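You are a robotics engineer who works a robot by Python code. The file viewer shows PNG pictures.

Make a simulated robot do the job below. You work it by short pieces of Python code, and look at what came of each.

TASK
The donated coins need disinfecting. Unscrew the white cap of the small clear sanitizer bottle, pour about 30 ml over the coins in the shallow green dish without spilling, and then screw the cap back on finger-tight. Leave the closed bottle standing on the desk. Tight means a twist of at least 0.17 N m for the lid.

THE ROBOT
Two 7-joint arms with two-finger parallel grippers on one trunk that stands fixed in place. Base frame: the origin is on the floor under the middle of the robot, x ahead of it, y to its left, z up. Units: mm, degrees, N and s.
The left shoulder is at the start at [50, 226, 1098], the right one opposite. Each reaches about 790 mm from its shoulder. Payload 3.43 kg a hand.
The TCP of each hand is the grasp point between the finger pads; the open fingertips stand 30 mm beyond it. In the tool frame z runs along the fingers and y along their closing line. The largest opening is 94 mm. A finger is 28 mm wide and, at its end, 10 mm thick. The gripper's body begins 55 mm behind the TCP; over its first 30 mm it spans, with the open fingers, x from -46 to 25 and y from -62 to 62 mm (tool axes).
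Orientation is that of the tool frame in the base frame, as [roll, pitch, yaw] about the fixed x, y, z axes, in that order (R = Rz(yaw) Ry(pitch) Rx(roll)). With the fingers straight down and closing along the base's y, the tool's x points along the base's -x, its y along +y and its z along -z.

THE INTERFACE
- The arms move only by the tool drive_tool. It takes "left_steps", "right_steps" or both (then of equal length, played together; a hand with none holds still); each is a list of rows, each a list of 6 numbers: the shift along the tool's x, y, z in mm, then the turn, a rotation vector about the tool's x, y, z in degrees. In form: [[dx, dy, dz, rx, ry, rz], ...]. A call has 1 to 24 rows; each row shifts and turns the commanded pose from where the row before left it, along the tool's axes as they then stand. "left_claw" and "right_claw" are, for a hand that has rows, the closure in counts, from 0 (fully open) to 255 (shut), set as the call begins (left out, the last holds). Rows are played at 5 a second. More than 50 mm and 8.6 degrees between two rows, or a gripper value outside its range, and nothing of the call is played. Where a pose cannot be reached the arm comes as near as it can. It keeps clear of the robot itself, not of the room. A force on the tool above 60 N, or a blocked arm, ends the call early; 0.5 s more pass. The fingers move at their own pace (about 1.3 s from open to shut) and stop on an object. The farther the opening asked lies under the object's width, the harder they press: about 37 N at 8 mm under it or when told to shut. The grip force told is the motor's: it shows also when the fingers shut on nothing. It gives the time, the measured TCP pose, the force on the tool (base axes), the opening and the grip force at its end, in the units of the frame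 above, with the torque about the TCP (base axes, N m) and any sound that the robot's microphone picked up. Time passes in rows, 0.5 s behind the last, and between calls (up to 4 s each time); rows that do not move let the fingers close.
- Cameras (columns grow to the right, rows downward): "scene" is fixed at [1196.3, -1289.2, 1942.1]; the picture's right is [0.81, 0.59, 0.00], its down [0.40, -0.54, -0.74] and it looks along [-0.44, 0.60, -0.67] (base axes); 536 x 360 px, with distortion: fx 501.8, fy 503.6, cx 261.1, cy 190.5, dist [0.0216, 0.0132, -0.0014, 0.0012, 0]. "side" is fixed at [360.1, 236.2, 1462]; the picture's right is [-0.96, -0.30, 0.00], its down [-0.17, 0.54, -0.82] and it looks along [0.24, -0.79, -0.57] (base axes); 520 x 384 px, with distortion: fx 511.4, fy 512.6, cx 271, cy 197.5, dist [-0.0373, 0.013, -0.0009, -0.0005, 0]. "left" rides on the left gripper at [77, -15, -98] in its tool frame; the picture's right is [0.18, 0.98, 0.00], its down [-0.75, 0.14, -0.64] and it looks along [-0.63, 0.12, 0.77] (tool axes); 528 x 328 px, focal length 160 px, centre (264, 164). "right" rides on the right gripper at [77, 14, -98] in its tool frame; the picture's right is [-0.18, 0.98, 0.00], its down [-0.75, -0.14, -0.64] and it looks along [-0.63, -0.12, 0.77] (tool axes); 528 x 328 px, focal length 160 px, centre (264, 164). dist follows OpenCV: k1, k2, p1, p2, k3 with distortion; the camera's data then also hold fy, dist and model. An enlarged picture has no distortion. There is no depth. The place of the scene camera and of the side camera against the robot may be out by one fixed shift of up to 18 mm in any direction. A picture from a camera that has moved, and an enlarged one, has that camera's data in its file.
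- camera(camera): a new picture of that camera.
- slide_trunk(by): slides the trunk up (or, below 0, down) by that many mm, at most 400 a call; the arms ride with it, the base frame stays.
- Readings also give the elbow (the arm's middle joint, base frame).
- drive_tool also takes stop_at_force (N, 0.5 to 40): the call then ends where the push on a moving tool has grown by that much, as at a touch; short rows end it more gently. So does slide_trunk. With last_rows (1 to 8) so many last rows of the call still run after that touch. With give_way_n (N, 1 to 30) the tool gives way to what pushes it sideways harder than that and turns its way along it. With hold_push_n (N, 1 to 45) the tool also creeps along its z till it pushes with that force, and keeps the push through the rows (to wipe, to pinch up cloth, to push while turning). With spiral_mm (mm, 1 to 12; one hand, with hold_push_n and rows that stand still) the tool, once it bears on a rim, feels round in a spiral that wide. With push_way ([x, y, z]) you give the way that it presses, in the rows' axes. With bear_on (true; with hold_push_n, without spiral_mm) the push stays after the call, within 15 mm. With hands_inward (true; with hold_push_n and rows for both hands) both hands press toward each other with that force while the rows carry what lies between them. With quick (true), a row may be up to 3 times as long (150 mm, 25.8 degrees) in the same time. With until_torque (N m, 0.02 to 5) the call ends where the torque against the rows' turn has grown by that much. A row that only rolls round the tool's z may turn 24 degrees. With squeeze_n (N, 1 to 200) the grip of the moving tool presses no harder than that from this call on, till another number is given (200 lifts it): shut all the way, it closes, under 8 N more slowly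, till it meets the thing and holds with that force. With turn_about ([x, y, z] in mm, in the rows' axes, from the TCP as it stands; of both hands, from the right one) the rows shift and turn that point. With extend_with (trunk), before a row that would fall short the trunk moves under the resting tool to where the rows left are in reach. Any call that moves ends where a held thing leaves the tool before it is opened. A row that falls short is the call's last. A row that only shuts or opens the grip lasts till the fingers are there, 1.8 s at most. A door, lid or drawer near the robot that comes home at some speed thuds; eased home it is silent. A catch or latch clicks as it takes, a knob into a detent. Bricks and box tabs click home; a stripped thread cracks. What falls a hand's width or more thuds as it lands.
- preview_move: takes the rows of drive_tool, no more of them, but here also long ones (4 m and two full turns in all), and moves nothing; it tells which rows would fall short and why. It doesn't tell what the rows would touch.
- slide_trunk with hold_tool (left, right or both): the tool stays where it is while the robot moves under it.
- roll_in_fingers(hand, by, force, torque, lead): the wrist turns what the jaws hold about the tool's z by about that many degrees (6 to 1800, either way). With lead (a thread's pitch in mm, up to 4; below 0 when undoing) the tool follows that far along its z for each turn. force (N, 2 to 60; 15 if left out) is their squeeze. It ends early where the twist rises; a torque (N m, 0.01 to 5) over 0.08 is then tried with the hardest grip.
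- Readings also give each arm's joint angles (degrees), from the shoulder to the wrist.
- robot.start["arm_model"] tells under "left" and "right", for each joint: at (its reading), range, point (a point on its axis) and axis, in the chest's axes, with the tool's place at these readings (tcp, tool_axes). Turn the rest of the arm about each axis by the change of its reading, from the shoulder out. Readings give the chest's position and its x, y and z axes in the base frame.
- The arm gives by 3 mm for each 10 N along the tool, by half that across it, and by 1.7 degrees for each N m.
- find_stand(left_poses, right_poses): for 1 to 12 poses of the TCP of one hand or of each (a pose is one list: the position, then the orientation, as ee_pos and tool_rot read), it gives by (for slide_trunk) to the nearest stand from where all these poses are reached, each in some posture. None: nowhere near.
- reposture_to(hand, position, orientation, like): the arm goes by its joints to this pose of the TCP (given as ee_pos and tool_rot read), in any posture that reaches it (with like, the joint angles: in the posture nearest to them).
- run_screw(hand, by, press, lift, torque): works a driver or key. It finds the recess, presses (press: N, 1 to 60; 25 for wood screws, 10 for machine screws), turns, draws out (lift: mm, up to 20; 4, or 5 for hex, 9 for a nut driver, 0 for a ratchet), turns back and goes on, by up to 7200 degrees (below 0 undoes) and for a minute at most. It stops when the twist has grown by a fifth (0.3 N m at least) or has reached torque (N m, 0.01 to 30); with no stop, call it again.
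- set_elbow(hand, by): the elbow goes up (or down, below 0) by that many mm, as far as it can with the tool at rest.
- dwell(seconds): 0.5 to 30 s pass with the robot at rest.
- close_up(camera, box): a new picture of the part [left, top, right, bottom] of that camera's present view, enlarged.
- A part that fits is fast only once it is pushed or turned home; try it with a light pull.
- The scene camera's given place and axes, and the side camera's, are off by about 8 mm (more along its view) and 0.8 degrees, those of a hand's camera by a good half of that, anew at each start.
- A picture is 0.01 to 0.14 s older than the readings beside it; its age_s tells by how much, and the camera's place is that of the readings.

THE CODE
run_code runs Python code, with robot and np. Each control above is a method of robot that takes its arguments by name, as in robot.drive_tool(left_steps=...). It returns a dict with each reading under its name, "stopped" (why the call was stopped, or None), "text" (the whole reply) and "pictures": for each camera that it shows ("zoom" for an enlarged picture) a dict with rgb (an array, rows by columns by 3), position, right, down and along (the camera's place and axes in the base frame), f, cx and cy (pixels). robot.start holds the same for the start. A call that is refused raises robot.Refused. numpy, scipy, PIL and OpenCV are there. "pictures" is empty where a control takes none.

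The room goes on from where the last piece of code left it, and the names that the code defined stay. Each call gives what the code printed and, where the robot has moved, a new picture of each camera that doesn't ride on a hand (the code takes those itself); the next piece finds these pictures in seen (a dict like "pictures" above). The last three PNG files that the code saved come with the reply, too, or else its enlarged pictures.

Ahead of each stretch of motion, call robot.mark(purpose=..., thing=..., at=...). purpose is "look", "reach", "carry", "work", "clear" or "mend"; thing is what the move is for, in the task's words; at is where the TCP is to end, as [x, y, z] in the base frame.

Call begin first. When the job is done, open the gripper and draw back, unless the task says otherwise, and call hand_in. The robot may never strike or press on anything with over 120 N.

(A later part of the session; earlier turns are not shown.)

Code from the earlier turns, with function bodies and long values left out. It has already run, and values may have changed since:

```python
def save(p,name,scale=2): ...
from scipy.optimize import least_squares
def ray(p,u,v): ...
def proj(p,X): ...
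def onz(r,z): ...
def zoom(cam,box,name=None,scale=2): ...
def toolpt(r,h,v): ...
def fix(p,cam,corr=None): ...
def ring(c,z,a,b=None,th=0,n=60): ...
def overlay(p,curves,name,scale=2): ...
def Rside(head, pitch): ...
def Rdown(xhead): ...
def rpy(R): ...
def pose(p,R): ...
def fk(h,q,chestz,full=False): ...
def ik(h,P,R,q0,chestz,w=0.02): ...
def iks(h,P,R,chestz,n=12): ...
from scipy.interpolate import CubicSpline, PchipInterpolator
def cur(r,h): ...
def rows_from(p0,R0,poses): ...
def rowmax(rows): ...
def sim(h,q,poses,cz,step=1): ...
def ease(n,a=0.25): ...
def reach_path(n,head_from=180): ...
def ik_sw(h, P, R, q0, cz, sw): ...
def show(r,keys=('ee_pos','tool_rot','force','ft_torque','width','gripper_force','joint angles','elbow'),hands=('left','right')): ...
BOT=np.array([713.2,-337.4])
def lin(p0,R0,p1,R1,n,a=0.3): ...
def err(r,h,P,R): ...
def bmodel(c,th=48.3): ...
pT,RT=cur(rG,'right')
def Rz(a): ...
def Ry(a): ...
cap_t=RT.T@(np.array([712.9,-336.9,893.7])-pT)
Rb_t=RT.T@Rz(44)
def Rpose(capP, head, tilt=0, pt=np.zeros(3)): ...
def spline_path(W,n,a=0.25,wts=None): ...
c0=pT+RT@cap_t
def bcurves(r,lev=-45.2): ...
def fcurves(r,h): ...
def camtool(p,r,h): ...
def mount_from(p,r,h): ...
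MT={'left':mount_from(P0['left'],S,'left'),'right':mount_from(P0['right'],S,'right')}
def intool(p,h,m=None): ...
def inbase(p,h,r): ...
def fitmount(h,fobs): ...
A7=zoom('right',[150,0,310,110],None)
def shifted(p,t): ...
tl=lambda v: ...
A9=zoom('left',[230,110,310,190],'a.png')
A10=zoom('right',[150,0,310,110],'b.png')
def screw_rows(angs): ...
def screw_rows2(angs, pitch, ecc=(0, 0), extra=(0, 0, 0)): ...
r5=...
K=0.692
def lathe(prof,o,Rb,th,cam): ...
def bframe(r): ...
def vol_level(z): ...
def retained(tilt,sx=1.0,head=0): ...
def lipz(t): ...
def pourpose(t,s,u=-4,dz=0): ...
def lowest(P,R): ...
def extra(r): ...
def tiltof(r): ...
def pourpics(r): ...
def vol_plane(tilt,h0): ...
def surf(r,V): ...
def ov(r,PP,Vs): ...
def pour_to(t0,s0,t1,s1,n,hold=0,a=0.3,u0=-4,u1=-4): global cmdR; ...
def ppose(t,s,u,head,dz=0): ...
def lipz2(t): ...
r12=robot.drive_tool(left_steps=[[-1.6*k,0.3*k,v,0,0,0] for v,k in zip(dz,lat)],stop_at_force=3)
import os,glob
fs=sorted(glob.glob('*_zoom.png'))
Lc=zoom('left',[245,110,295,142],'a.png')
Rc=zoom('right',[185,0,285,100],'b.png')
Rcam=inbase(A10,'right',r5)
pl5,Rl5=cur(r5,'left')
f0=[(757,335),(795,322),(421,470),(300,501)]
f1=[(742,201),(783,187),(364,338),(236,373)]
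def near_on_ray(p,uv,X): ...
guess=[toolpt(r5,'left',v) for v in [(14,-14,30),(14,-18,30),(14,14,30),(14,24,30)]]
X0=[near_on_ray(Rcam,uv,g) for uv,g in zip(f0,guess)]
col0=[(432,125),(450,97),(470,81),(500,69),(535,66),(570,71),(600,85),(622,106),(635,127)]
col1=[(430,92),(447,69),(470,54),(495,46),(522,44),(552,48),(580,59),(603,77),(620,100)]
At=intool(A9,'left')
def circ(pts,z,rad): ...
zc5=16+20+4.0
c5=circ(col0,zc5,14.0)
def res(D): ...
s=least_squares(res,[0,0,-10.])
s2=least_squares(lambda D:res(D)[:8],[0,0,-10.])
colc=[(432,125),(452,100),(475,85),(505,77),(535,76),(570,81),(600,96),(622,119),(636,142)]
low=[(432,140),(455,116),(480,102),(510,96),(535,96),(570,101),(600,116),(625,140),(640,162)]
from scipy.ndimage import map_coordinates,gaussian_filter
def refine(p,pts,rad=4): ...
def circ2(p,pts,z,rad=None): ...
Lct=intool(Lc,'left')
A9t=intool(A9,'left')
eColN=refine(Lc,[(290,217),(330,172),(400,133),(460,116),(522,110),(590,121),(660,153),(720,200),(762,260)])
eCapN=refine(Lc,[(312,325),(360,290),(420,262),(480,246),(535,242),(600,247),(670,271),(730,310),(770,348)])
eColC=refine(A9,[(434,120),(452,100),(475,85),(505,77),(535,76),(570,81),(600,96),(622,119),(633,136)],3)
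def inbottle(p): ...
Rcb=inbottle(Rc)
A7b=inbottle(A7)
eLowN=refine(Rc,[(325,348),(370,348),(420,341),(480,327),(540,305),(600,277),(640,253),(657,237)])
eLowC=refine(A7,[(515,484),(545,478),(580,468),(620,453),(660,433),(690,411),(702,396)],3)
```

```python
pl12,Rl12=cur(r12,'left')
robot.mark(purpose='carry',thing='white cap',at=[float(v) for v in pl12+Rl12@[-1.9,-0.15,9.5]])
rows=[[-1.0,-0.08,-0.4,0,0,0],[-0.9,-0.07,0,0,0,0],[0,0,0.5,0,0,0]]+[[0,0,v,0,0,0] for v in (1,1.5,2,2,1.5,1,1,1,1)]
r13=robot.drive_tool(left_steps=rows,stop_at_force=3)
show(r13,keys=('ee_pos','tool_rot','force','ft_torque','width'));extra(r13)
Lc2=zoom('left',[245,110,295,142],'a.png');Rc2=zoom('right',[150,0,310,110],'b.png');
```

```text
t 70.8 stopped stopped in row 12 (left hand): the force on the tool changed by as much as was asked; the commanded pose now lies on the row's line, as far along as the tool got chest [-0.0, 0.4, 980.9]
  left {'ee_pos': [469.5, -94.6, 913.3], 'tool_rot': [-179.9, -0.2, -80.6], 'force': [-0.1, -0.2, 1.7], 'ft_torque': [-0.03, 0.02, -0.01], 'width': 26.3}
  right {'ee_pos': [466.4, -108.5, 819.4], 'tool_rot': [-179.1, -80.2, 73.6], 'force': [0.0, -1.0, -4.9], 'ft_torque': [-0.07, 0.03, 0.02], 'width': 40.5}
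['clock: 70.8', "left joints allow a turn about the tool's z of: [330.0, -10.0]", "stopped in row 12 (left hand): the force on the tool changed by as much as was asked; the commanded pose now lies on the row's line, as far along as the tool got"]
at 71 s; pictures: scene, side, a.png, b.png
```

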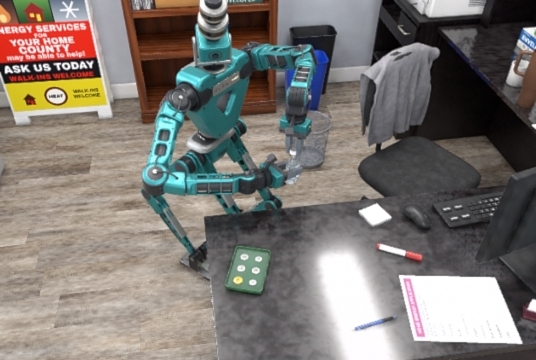

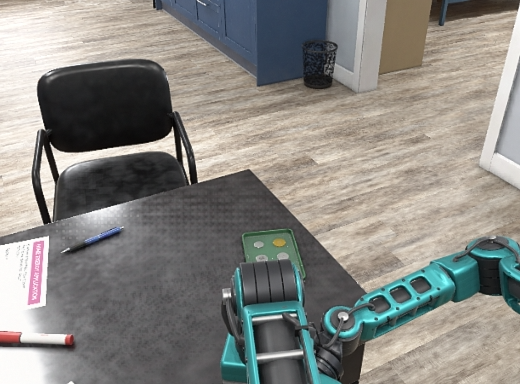

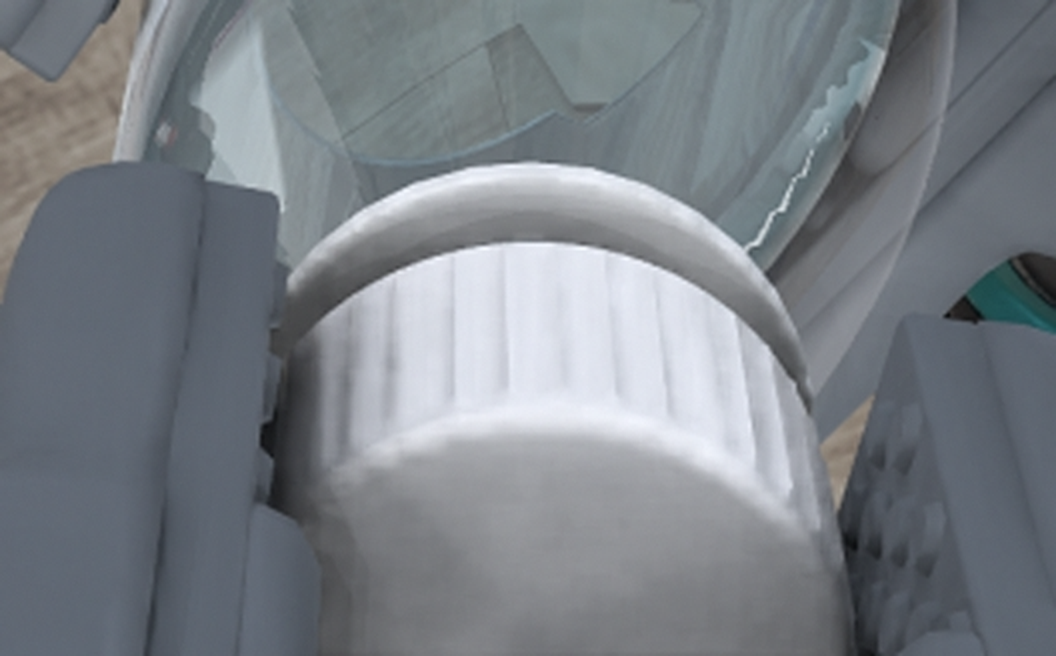

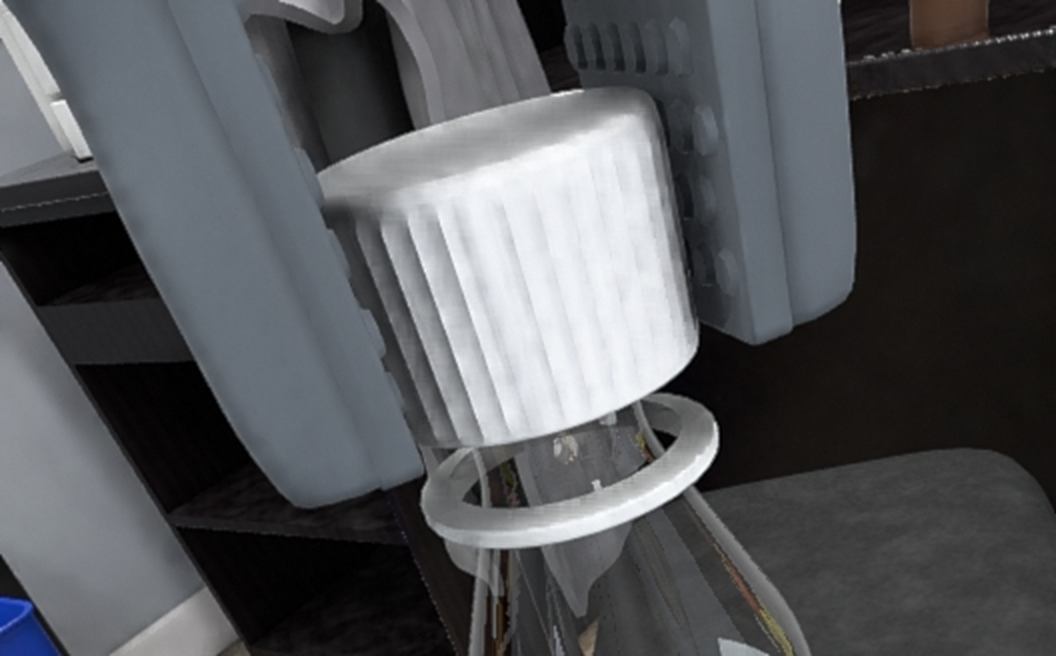

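```python
pl13,Rl13=cur(r13,'left')
robot.mark(purpose='work',thing='white cap',at=[float(v) for v in pl13+[0,0,-3]])
angs=[6,12,18]+[20]*8+[18,14,9,5];print(sum(angs))
r14=robot.drive_tool(left_steps=screw_rows2(angs,4.0,(-0.15,0)),until_torque=0.15)
show(r14,keys=('ee_pos','tool_rot','force','ft_torque','width','joint angles'));extra(r14)
zoom('left',[230,110,310,190],'a.png');zoom('right',[150,0,310,110],'b.png');
```

```text
242
t 74.2 stopped None chest [0.2, -0.9, 981.2]
  left {'ee_pos': [469.2, -93.7, 910.3], 'tool_rot': [179.8, -0.1, 37.3], 'force': [0.0, -1.5, 0.3], 'ft_torque': [-0.03, -0.04, -0.02], 'width': 26.3, 'joint angles': [102.0, -7.6, -83.5, 58.7, 97.6, -100.2, -75.0]}
  right {'ee_pos': [466.1, -108.3, 819.3], 'tool_rot': [-179.4, -80.2, 73.8], 'force': [-0.4, 0.9, -3.8], 'ft_torque': [-0.06, 0.05, -0.01], 'width': 40.5, 'joint angles': [52.6, 59.2, -67.3, 105.7, -31.4, 31.0, -82.8]}
['clock: 74.2', "left joints allow a turn about the tool's z of: [90.0, -250.0]"]
at 74 s; pictures: scene, side, a.png, b.png
```

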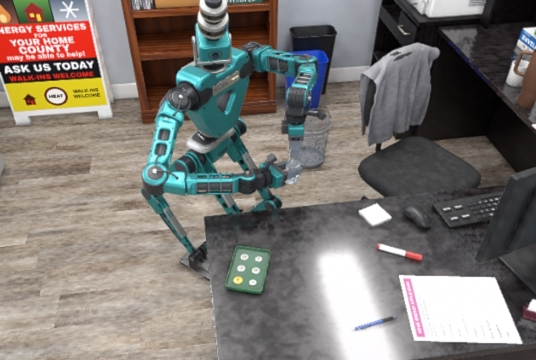

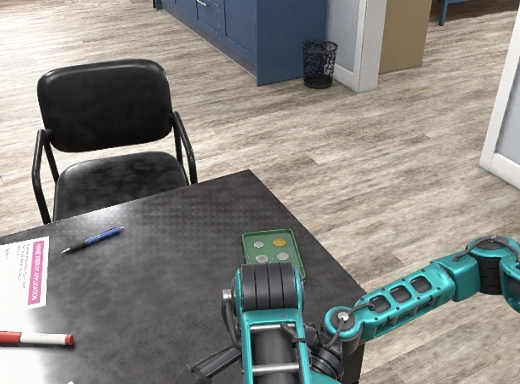

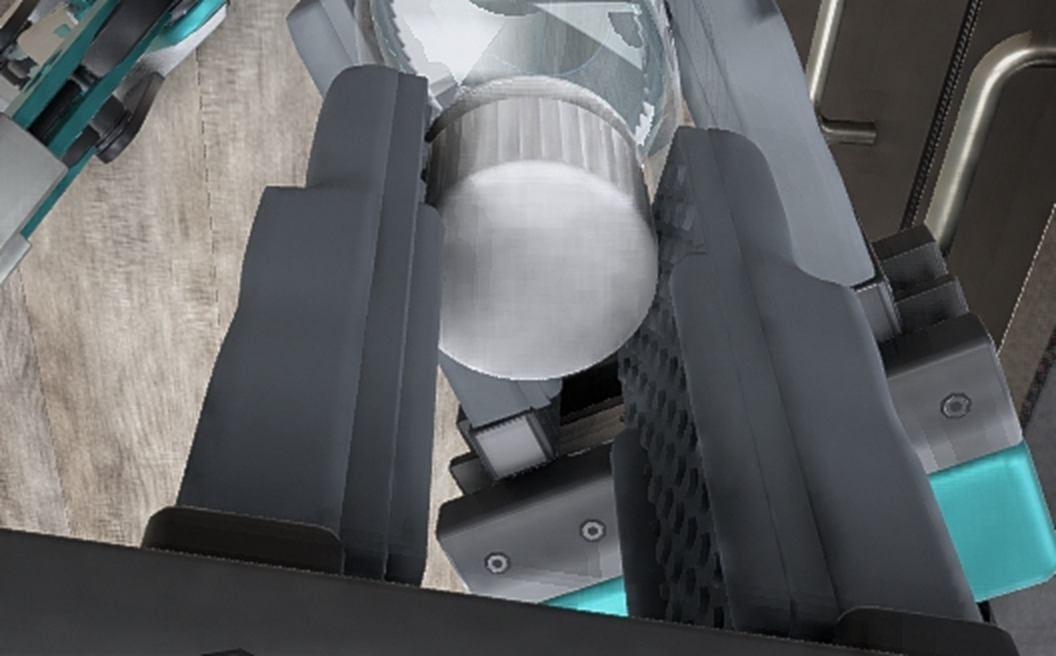

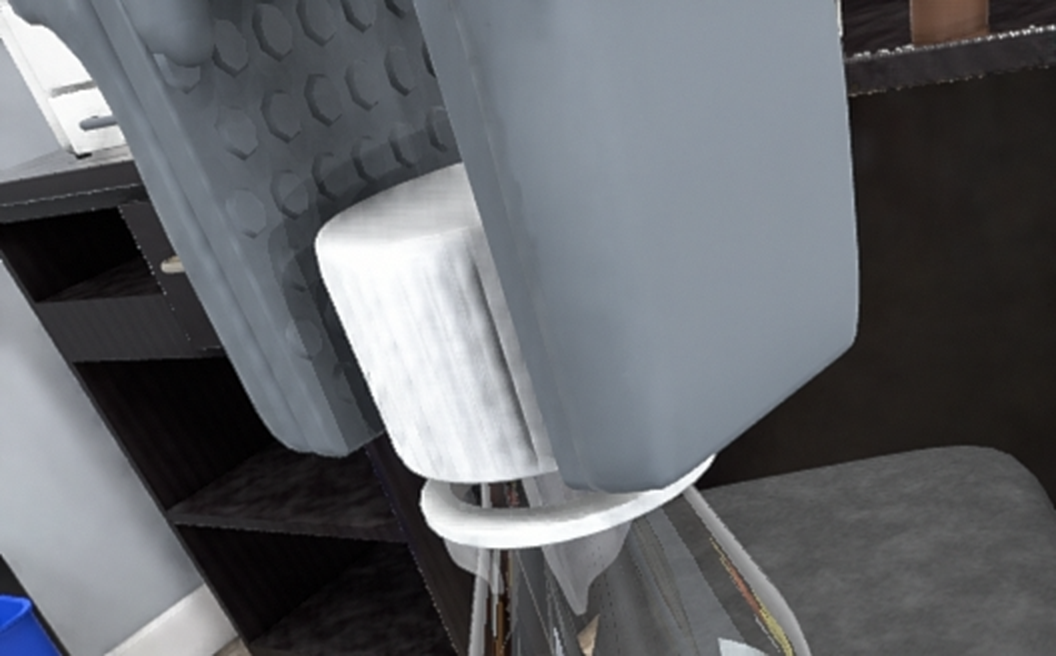

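```python
r15=robot.drive_tool(left_steps=screw_rows2([3]*24,3.0,(-0.15,0)),until_torque=0.25)
show(r15,keys=('ee_pos','tool_rot','force','ft_torque','width','joint angles'));extra(r15)
zoom('left',[230,110,310,190],'a.png');zoom('right',[150,0,310,110],'b.png');
```

```text
t 77.4 stopped stopped in row 8 (left hand): the torque grew by the amount asked; the commanded pose is now the measured one chest [0.3, -0.9, 981.2]
  left {'ee_pos': [470.4, -94.4, 911.7], 'tool_rot': [179.8, 0.1, 17.5], 'force': [-0.2, 0.0, 0.5], 'ft_torque': [-0.01, -0.02, -0.02], 'width': 26.3, 'joint angles': [101.1, -7.8, -82.1, 58.6, 96.1, -100.9, -94.8]}
  right {'ee_pos': [466.5, -108.5, 819.3], 'tool_rot': [-179.0, -80.1, 72.9], 'force': [-0.5, -0.2, -3.3], 'ft_torque': [-0.08, 0.05, 0.01], 'width': 40.5, 'joint angles': [52.8, 59.3, -67.4, 105.9, -31.6, 30.5, -82.5]}
['clock: 77.4', "left joints allow a turn about the tool's z of: [70.0, -270.0]", 'stopped in row 8 (left hand): the torque grew by the amount asked; the commanded pose is now the measured one']
at 77 s; pictures: scene, side, a.png, b.png
```

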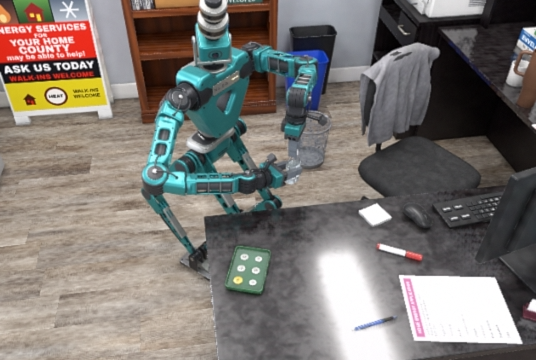

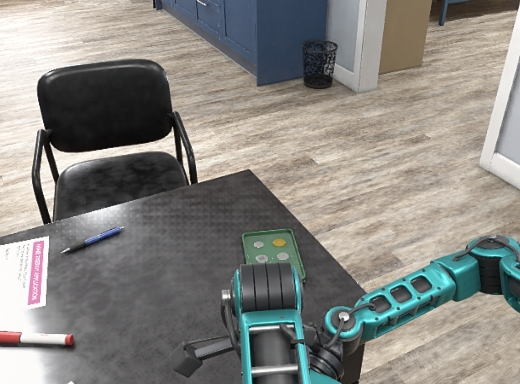

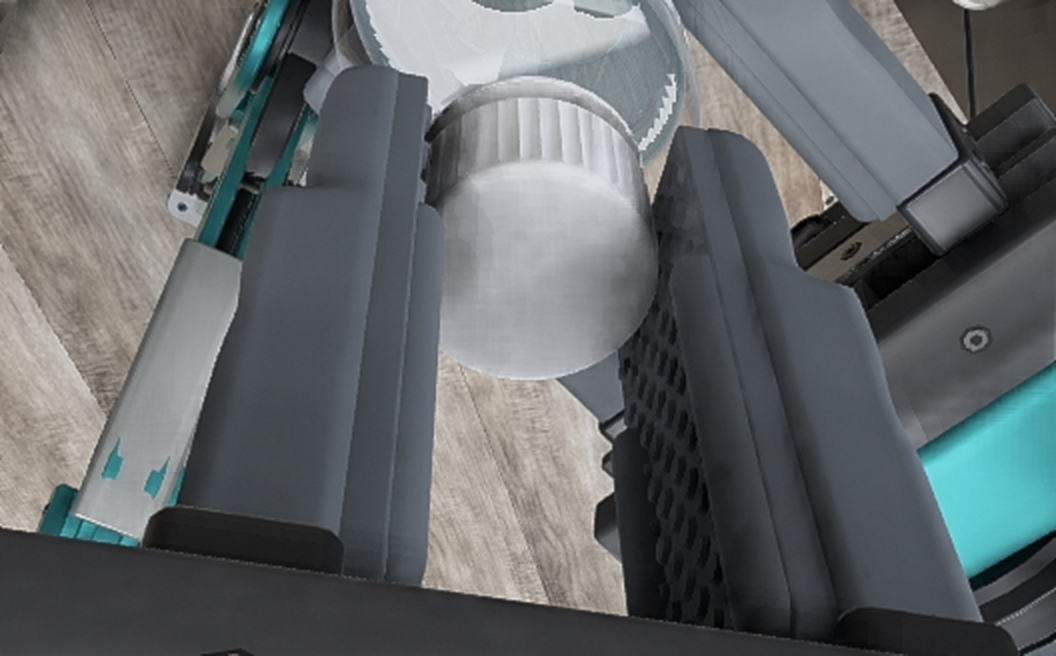

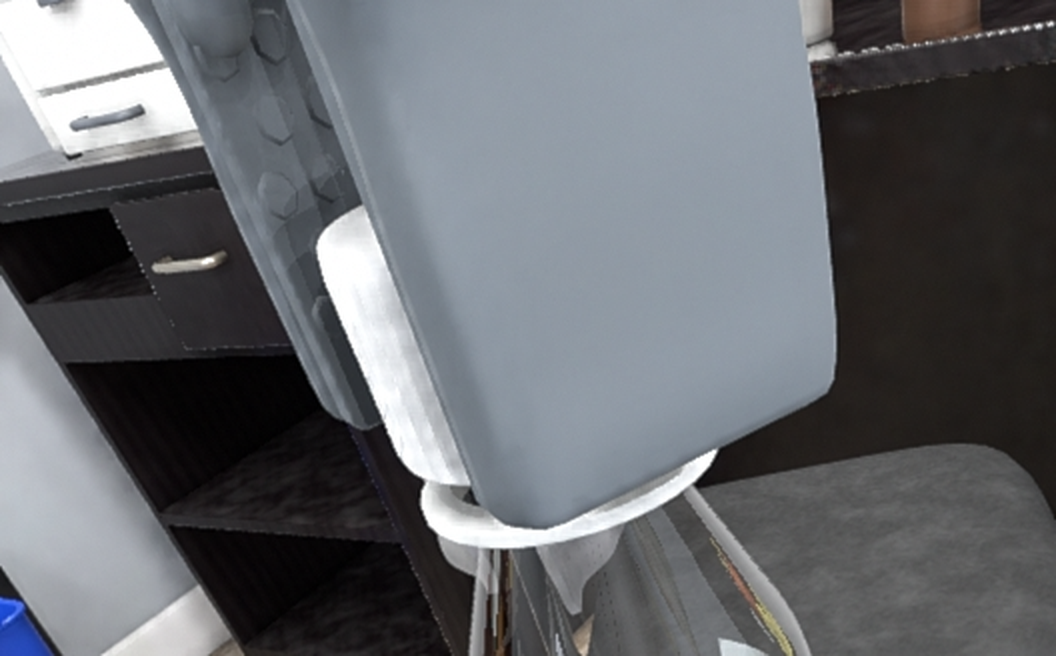

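```python
r16=robot.drive_tool(left_steps=[[0,0,0,0,0,a] for a in (0.7,0.7,0.6)]+[[0]*6]*2,until_torque=0.5)
show(r16,keys=('ee_pos','tool_rot','force','mean force','ft_torque','width','joint angles'));extra(r16)
```

```text
t 78.8 stopped None chest [0.3, -0.9, 981.2]
  left {'ee_pos': [470.1, -95.1, 910.9], 'tool_rot': [179.9, -0.2, 16.0], 'force': [2.4, -0.3, 1.1], 'mean force': [1.83, 0.17, 0.36], 'ft_torque': [0.01, -0.1, 0.26], 'width': 26.3, 'joint angles': [101.0, -7.6, -82.0, 59.1, 95.9, -100.9, -96.0]}
  right {'ee_pos': [466.1, -108.5, 819.4], 'tool_rot': [179.9, -80.1, 73.8], 'force': [-3.8, 0.6, -2.7], 'mean force': [-2.24, -0.18, -3.29], 'ft_torque': [-0.05, -0.13, -0.23], 'width': 40.5, 'joint angles': [52.5, 59.5, -67.4, 106.4, -31.7, 29.8, -82.6]}
['clock: 78.8', "left joints allow a turn about the tool's z of: [70.0, -270.0]"]
at 79 s; pictures: scene, side
```

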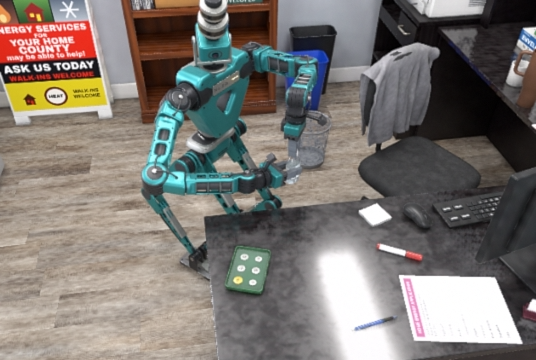

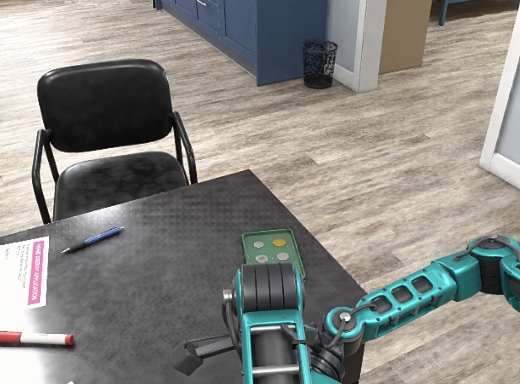

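```python
pl16,Rl16=cur(r16,'left')
robot.mark(purpose='clear',thing='white cap',at=[float(v) for v in pl16+[0,0,70]])
r17=robot.drive_tool(left_steps=[[0]*6]*3+[[0,0,-v,0,0,0] for v in (6,14,20,20,10)],left_claw=60)
show(r17,keys=('ee_pos','force','width'));extra(r17)
Cc=zoom('right',[150,0,310,110],'a.png')
assert r17['left_width']>50 and r17['left_ee_pos'][2]>965
pR,RR=cur(r17,'right');o,Rb=bframe(r17);h0=np.degrees(np.arctan2(Rb[1,0],Rb[0,0]));print(o,h0)
cEnd=c0+[0,0,7]
W=spline_path([[*o,h0],[510,-140,906,70],[580,-205,930,62],[675,-303,931,49],[cEnd[0]-2,cEnd[1]+1,cEnd[2]+12,44],[*cEnd,44]],21,0.25,[65,100,140,55,25])
path=[Rpose(w[:3],w[3]) for w in W]
rows=rows_from(pR,RR,path);print(rowmax(rows),[round(lowest(*p)) for p in path])
pv=robot.preview_move(right_steps=rows)['text'];print(pv)
if 'every row is in reach' in pv:
    robot.mark(purpose='carry',thing='small clear sanitizer bottle',at=[float(v) for v in pT])
    r18=robot.drive_tool(right_steps=rows);cmdR=path[-1]
    show(r18,keys=('ee_pos','tool_rot','force','width','joint angles'),hands=['right']);extra(r18);print(tiltof(r18),err(r18,'right',pT,RT))
    zoom('scene',[285,205,345,270],'b.png')
```

```text
t 81.4 stopped None chest [0.7, -1.3, 980.8]
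  left {'ee_pos': [469.8, -92.9, 981.2], 'force': [1.0, -0.1, 0.7], 'width': 72.0}
  right {'ee_pos': [466.5, -108.4, 819.4], 'force': [-0.3, 0.5, -3.3], 'width': 40.5}
['clock: 81.4', "left joints allow a turn about the tool's z of: [70.0, -280.0]"]
[469.266 -94.797 893.099] 74.40297785858021
(np.float64(25.6), np.float64(2.7)) [0, 1, 3, 7, 11, 17, 24, 31, 36, 37, 37, 37, 37, 37, 37, 33, 24, 17, 12, 8, 7]
every row is in reach
t 85.9 stopped None chest [-0.6, 0.7, 982.9]
  right {'ee_pos': [703.9, -346.0, 827.3], 'tool_rot': [-177.2, -80.4, 40.6], 'force': [0.6, 0.6, -3.4], 'width': 40.5, 'joint angles': [68.4, 38.0, -59.0, 29.6, -30.4, 54.7, -90.6]}
['clock: 85.9', "right joints allow a turn about the tool's z of: [270.0, -80.0]"]
(0.4, array([ 720.1, -328.7,  897.8])) (array([0.3, 1.2, 7.3]), array([ 0.4 , -0.05, -0.22]))
at 86 s; pictures: scene, side, a.png, b.png
```

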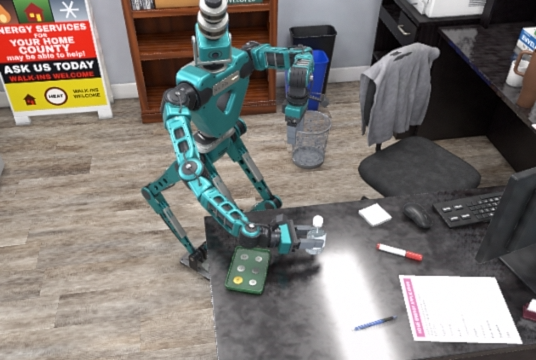

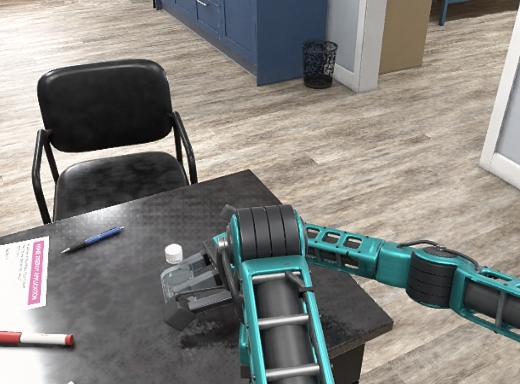

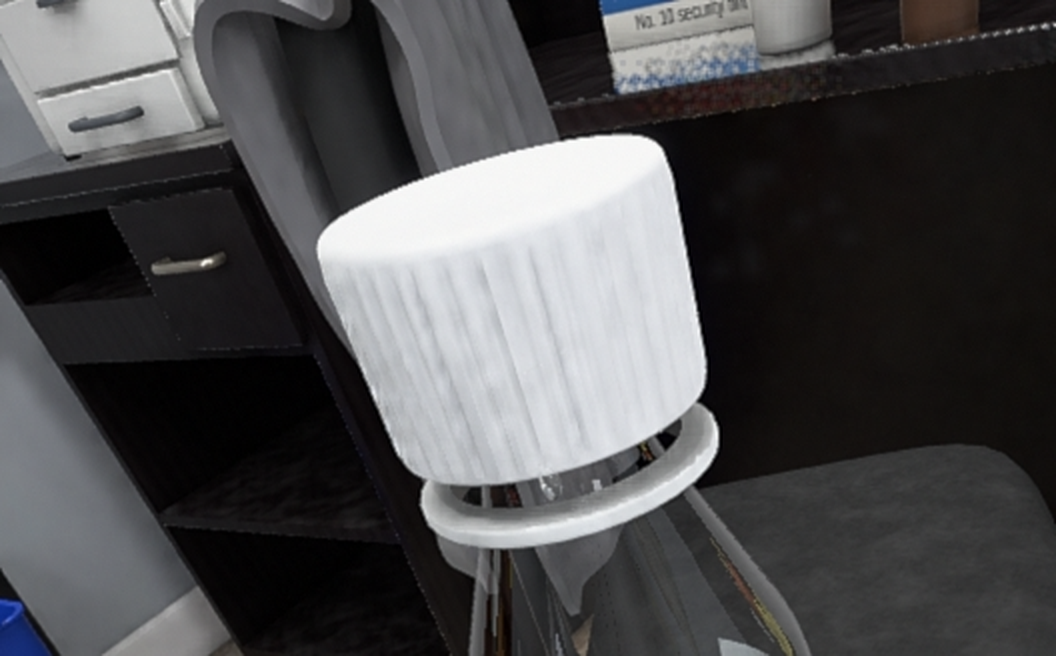

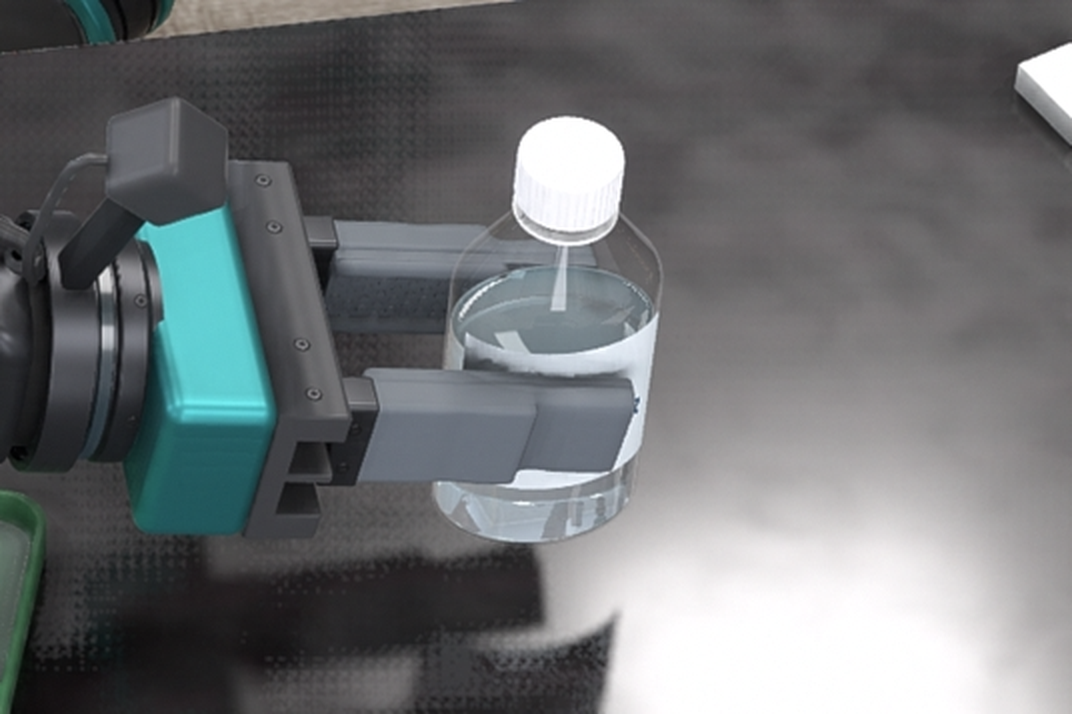

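```python
p18,R18=cur(r18,'right');dn=R18.T@[0,0,-1.]
robot.mark(purpose='carry',thing='small clear sanitizer bottle',at=[float(v) for v in pT])
r19=robot.drive_tool(right_steps=[[float(x) for x in dn*v]+[0,0,0] for v in (2,2,1.5,1,1,1,1,1,1)],stop_at_force=3.0)
show(r19,keys=('ee_pos','tool_rot','force','ft_torque','width'),hands=['right']);extra(r19);print(err(r19,'right',pT,RT))
```

```text
t 87.9 stopped stopped in row 7 (right hand): the force on the tool changed by as much as was asked; the commanded pose now lies on the row's line, as far along as the tool got chest [-0.6, 0.7, 982.9]
  right {'ee_pos': [703.3, -347.5, 820.2], 'tool_rot': [-177.1, -80.4, 40.7], 'force': [0.1, 0.2, -1.4], 'ft_torque': [-0.01, 0.02, 0.03], 'width': 40.5}
['clock: 87.9', "right joints allow a turn about the tool's z of: [270.0, -80.0]", "stopped in row 7 (right hand): the force on the tool changed by as much as was asked; the commanded pose now lies on the row's line, as far along as the tool got"]
(array([-0.3, -0.3,  0.2]), array([ 0.41, -0.03, -0.02]))
at 88 s; pictures: scene, side
```

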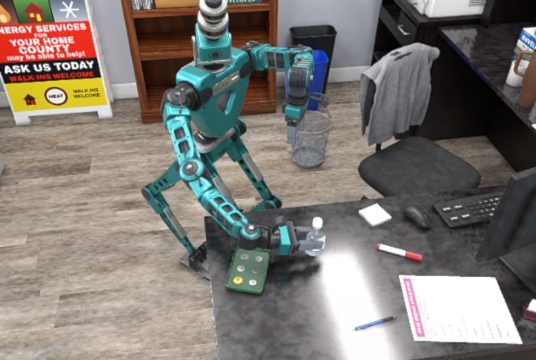

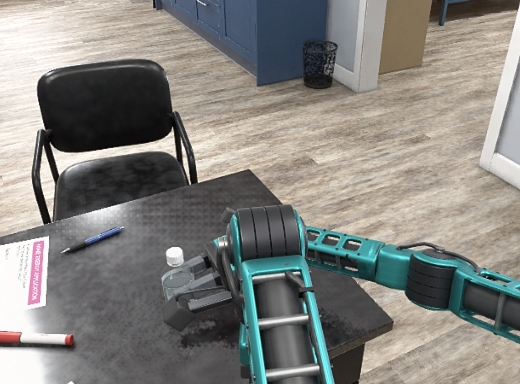

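```python
p19,R19=cur(r19,'right');zf=R19[:,2]
pA=p19-45*zf+[0,0,5];pB=p19-90*zf+[-5,5,35];pC=np.array([560,-385,950.])
W=spline_path([p19,pA,pB,pC],11,0.25)
rows=[[0]*6]*4+rows_from(p19,R19,[(w,R19) for w in W]);print(rowmax(rows))
pv=robot.preview_move(right_steps=rows)['text'];print(pv)
if 'every row is in reach' in pv:
    robot.mark(purpose='clear',thing='small clear sanitizer bottle',at=[float(v) for v in pC])
    r20=robot.drive_tool(right_steps=rows,right_claw=0)
    show(r20,keys=('ee_pos','force','width'));extra(r20)
    F1=fix(zoom('scene',[295,212,337,262]),'scene')
    overlay(F1,[ring(BOT,893.3,13.9),ring(BOT,848.5,27.24,18.77,48.3)]+[ring(BOT,893.7+z,28.4,28.4*K,48.3) for z in (-62.5,)],'a.png')
    zoom('scene',[200,225,300,305],'b.png');save(robot.camera(camera='right')['pictures']['right'],'c.png')
```

```text
(np.float64(27.1), np.float64(0.0))
every row is in reach
t 92.0 stopped None chest [-0.9, 0.8, 982.9]
  left {'ee_pos': [470.5, -92.5, 980.3], 'force': [0.6, 0.2, 0.1], 'width': 72.0}
  right {'ee_pos': [559.1, -382.9, 949.7], 'force': [0.1, -0.2, -0.4], 'width': 93.6}
['clock: 92.0', "right joints allow a turn about the tool's z of: [250.0, -110.0]"]
at 92 s; pictures: scene, side, a.png, b.png, c.png
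```

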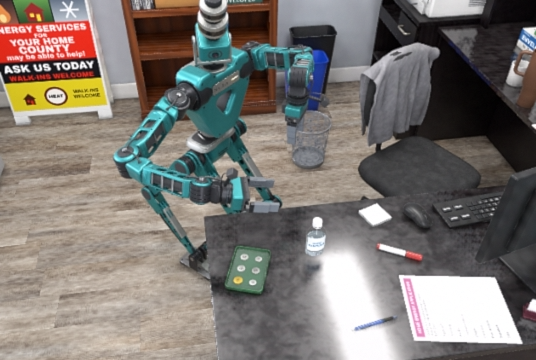

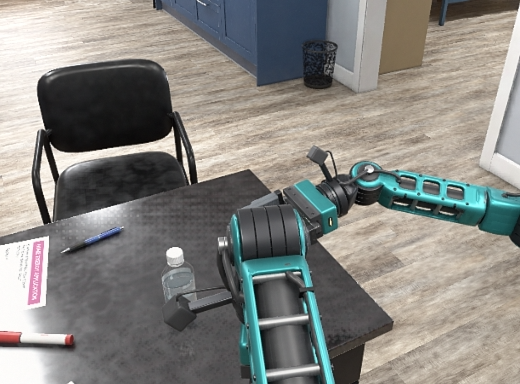

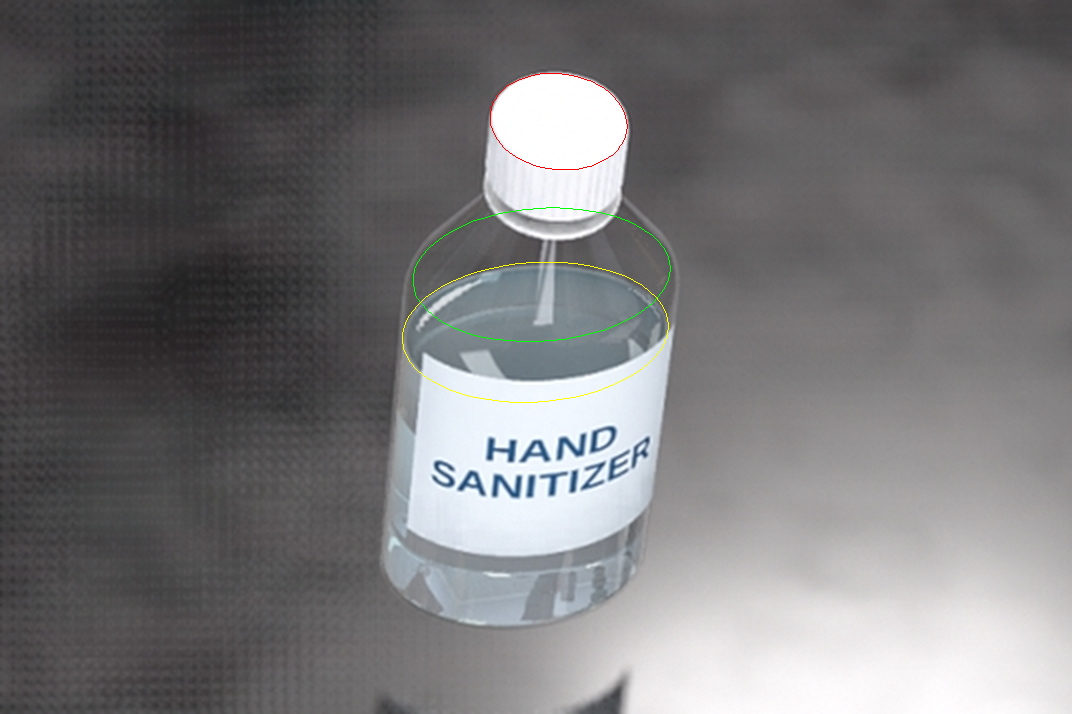

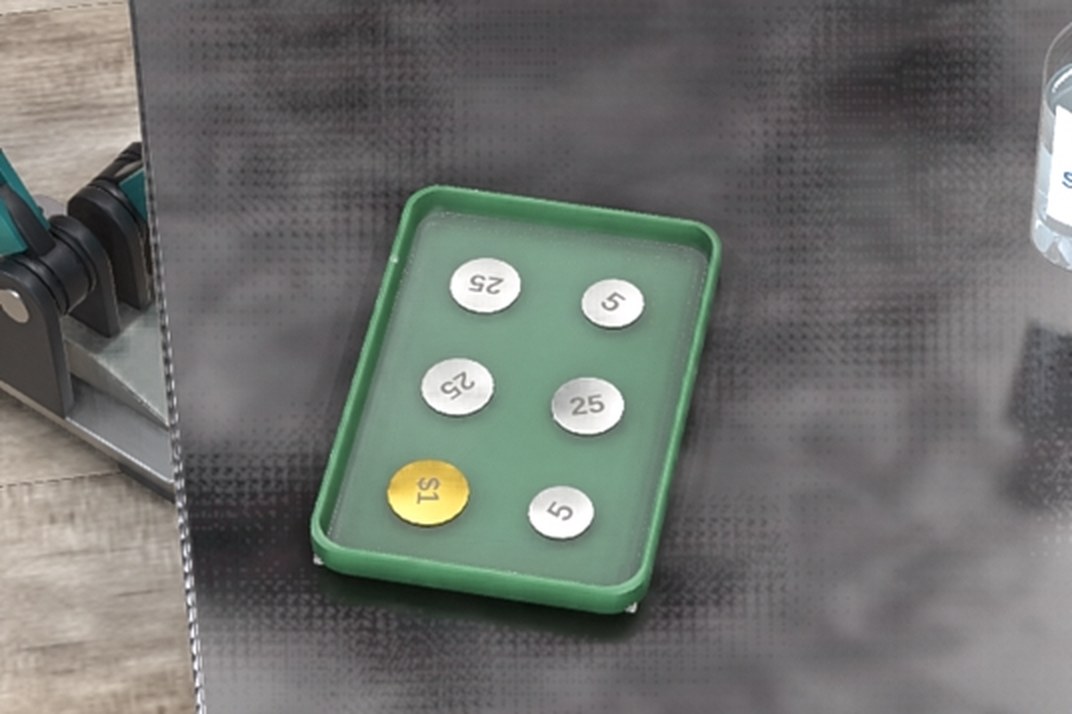

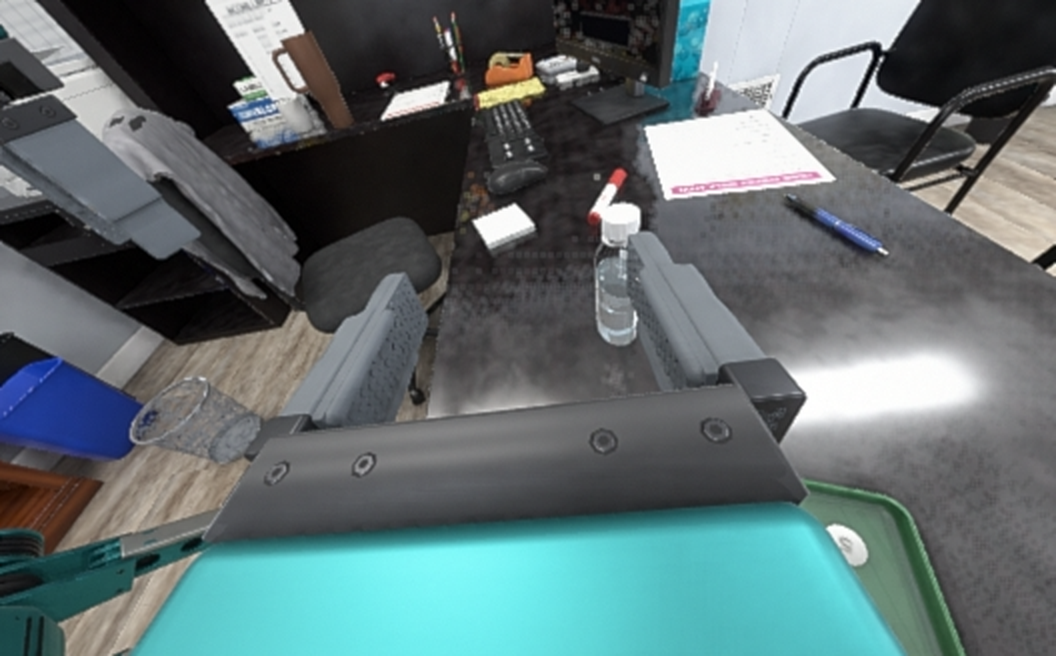

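Request:
hand_in()

```text
Handed in.
```

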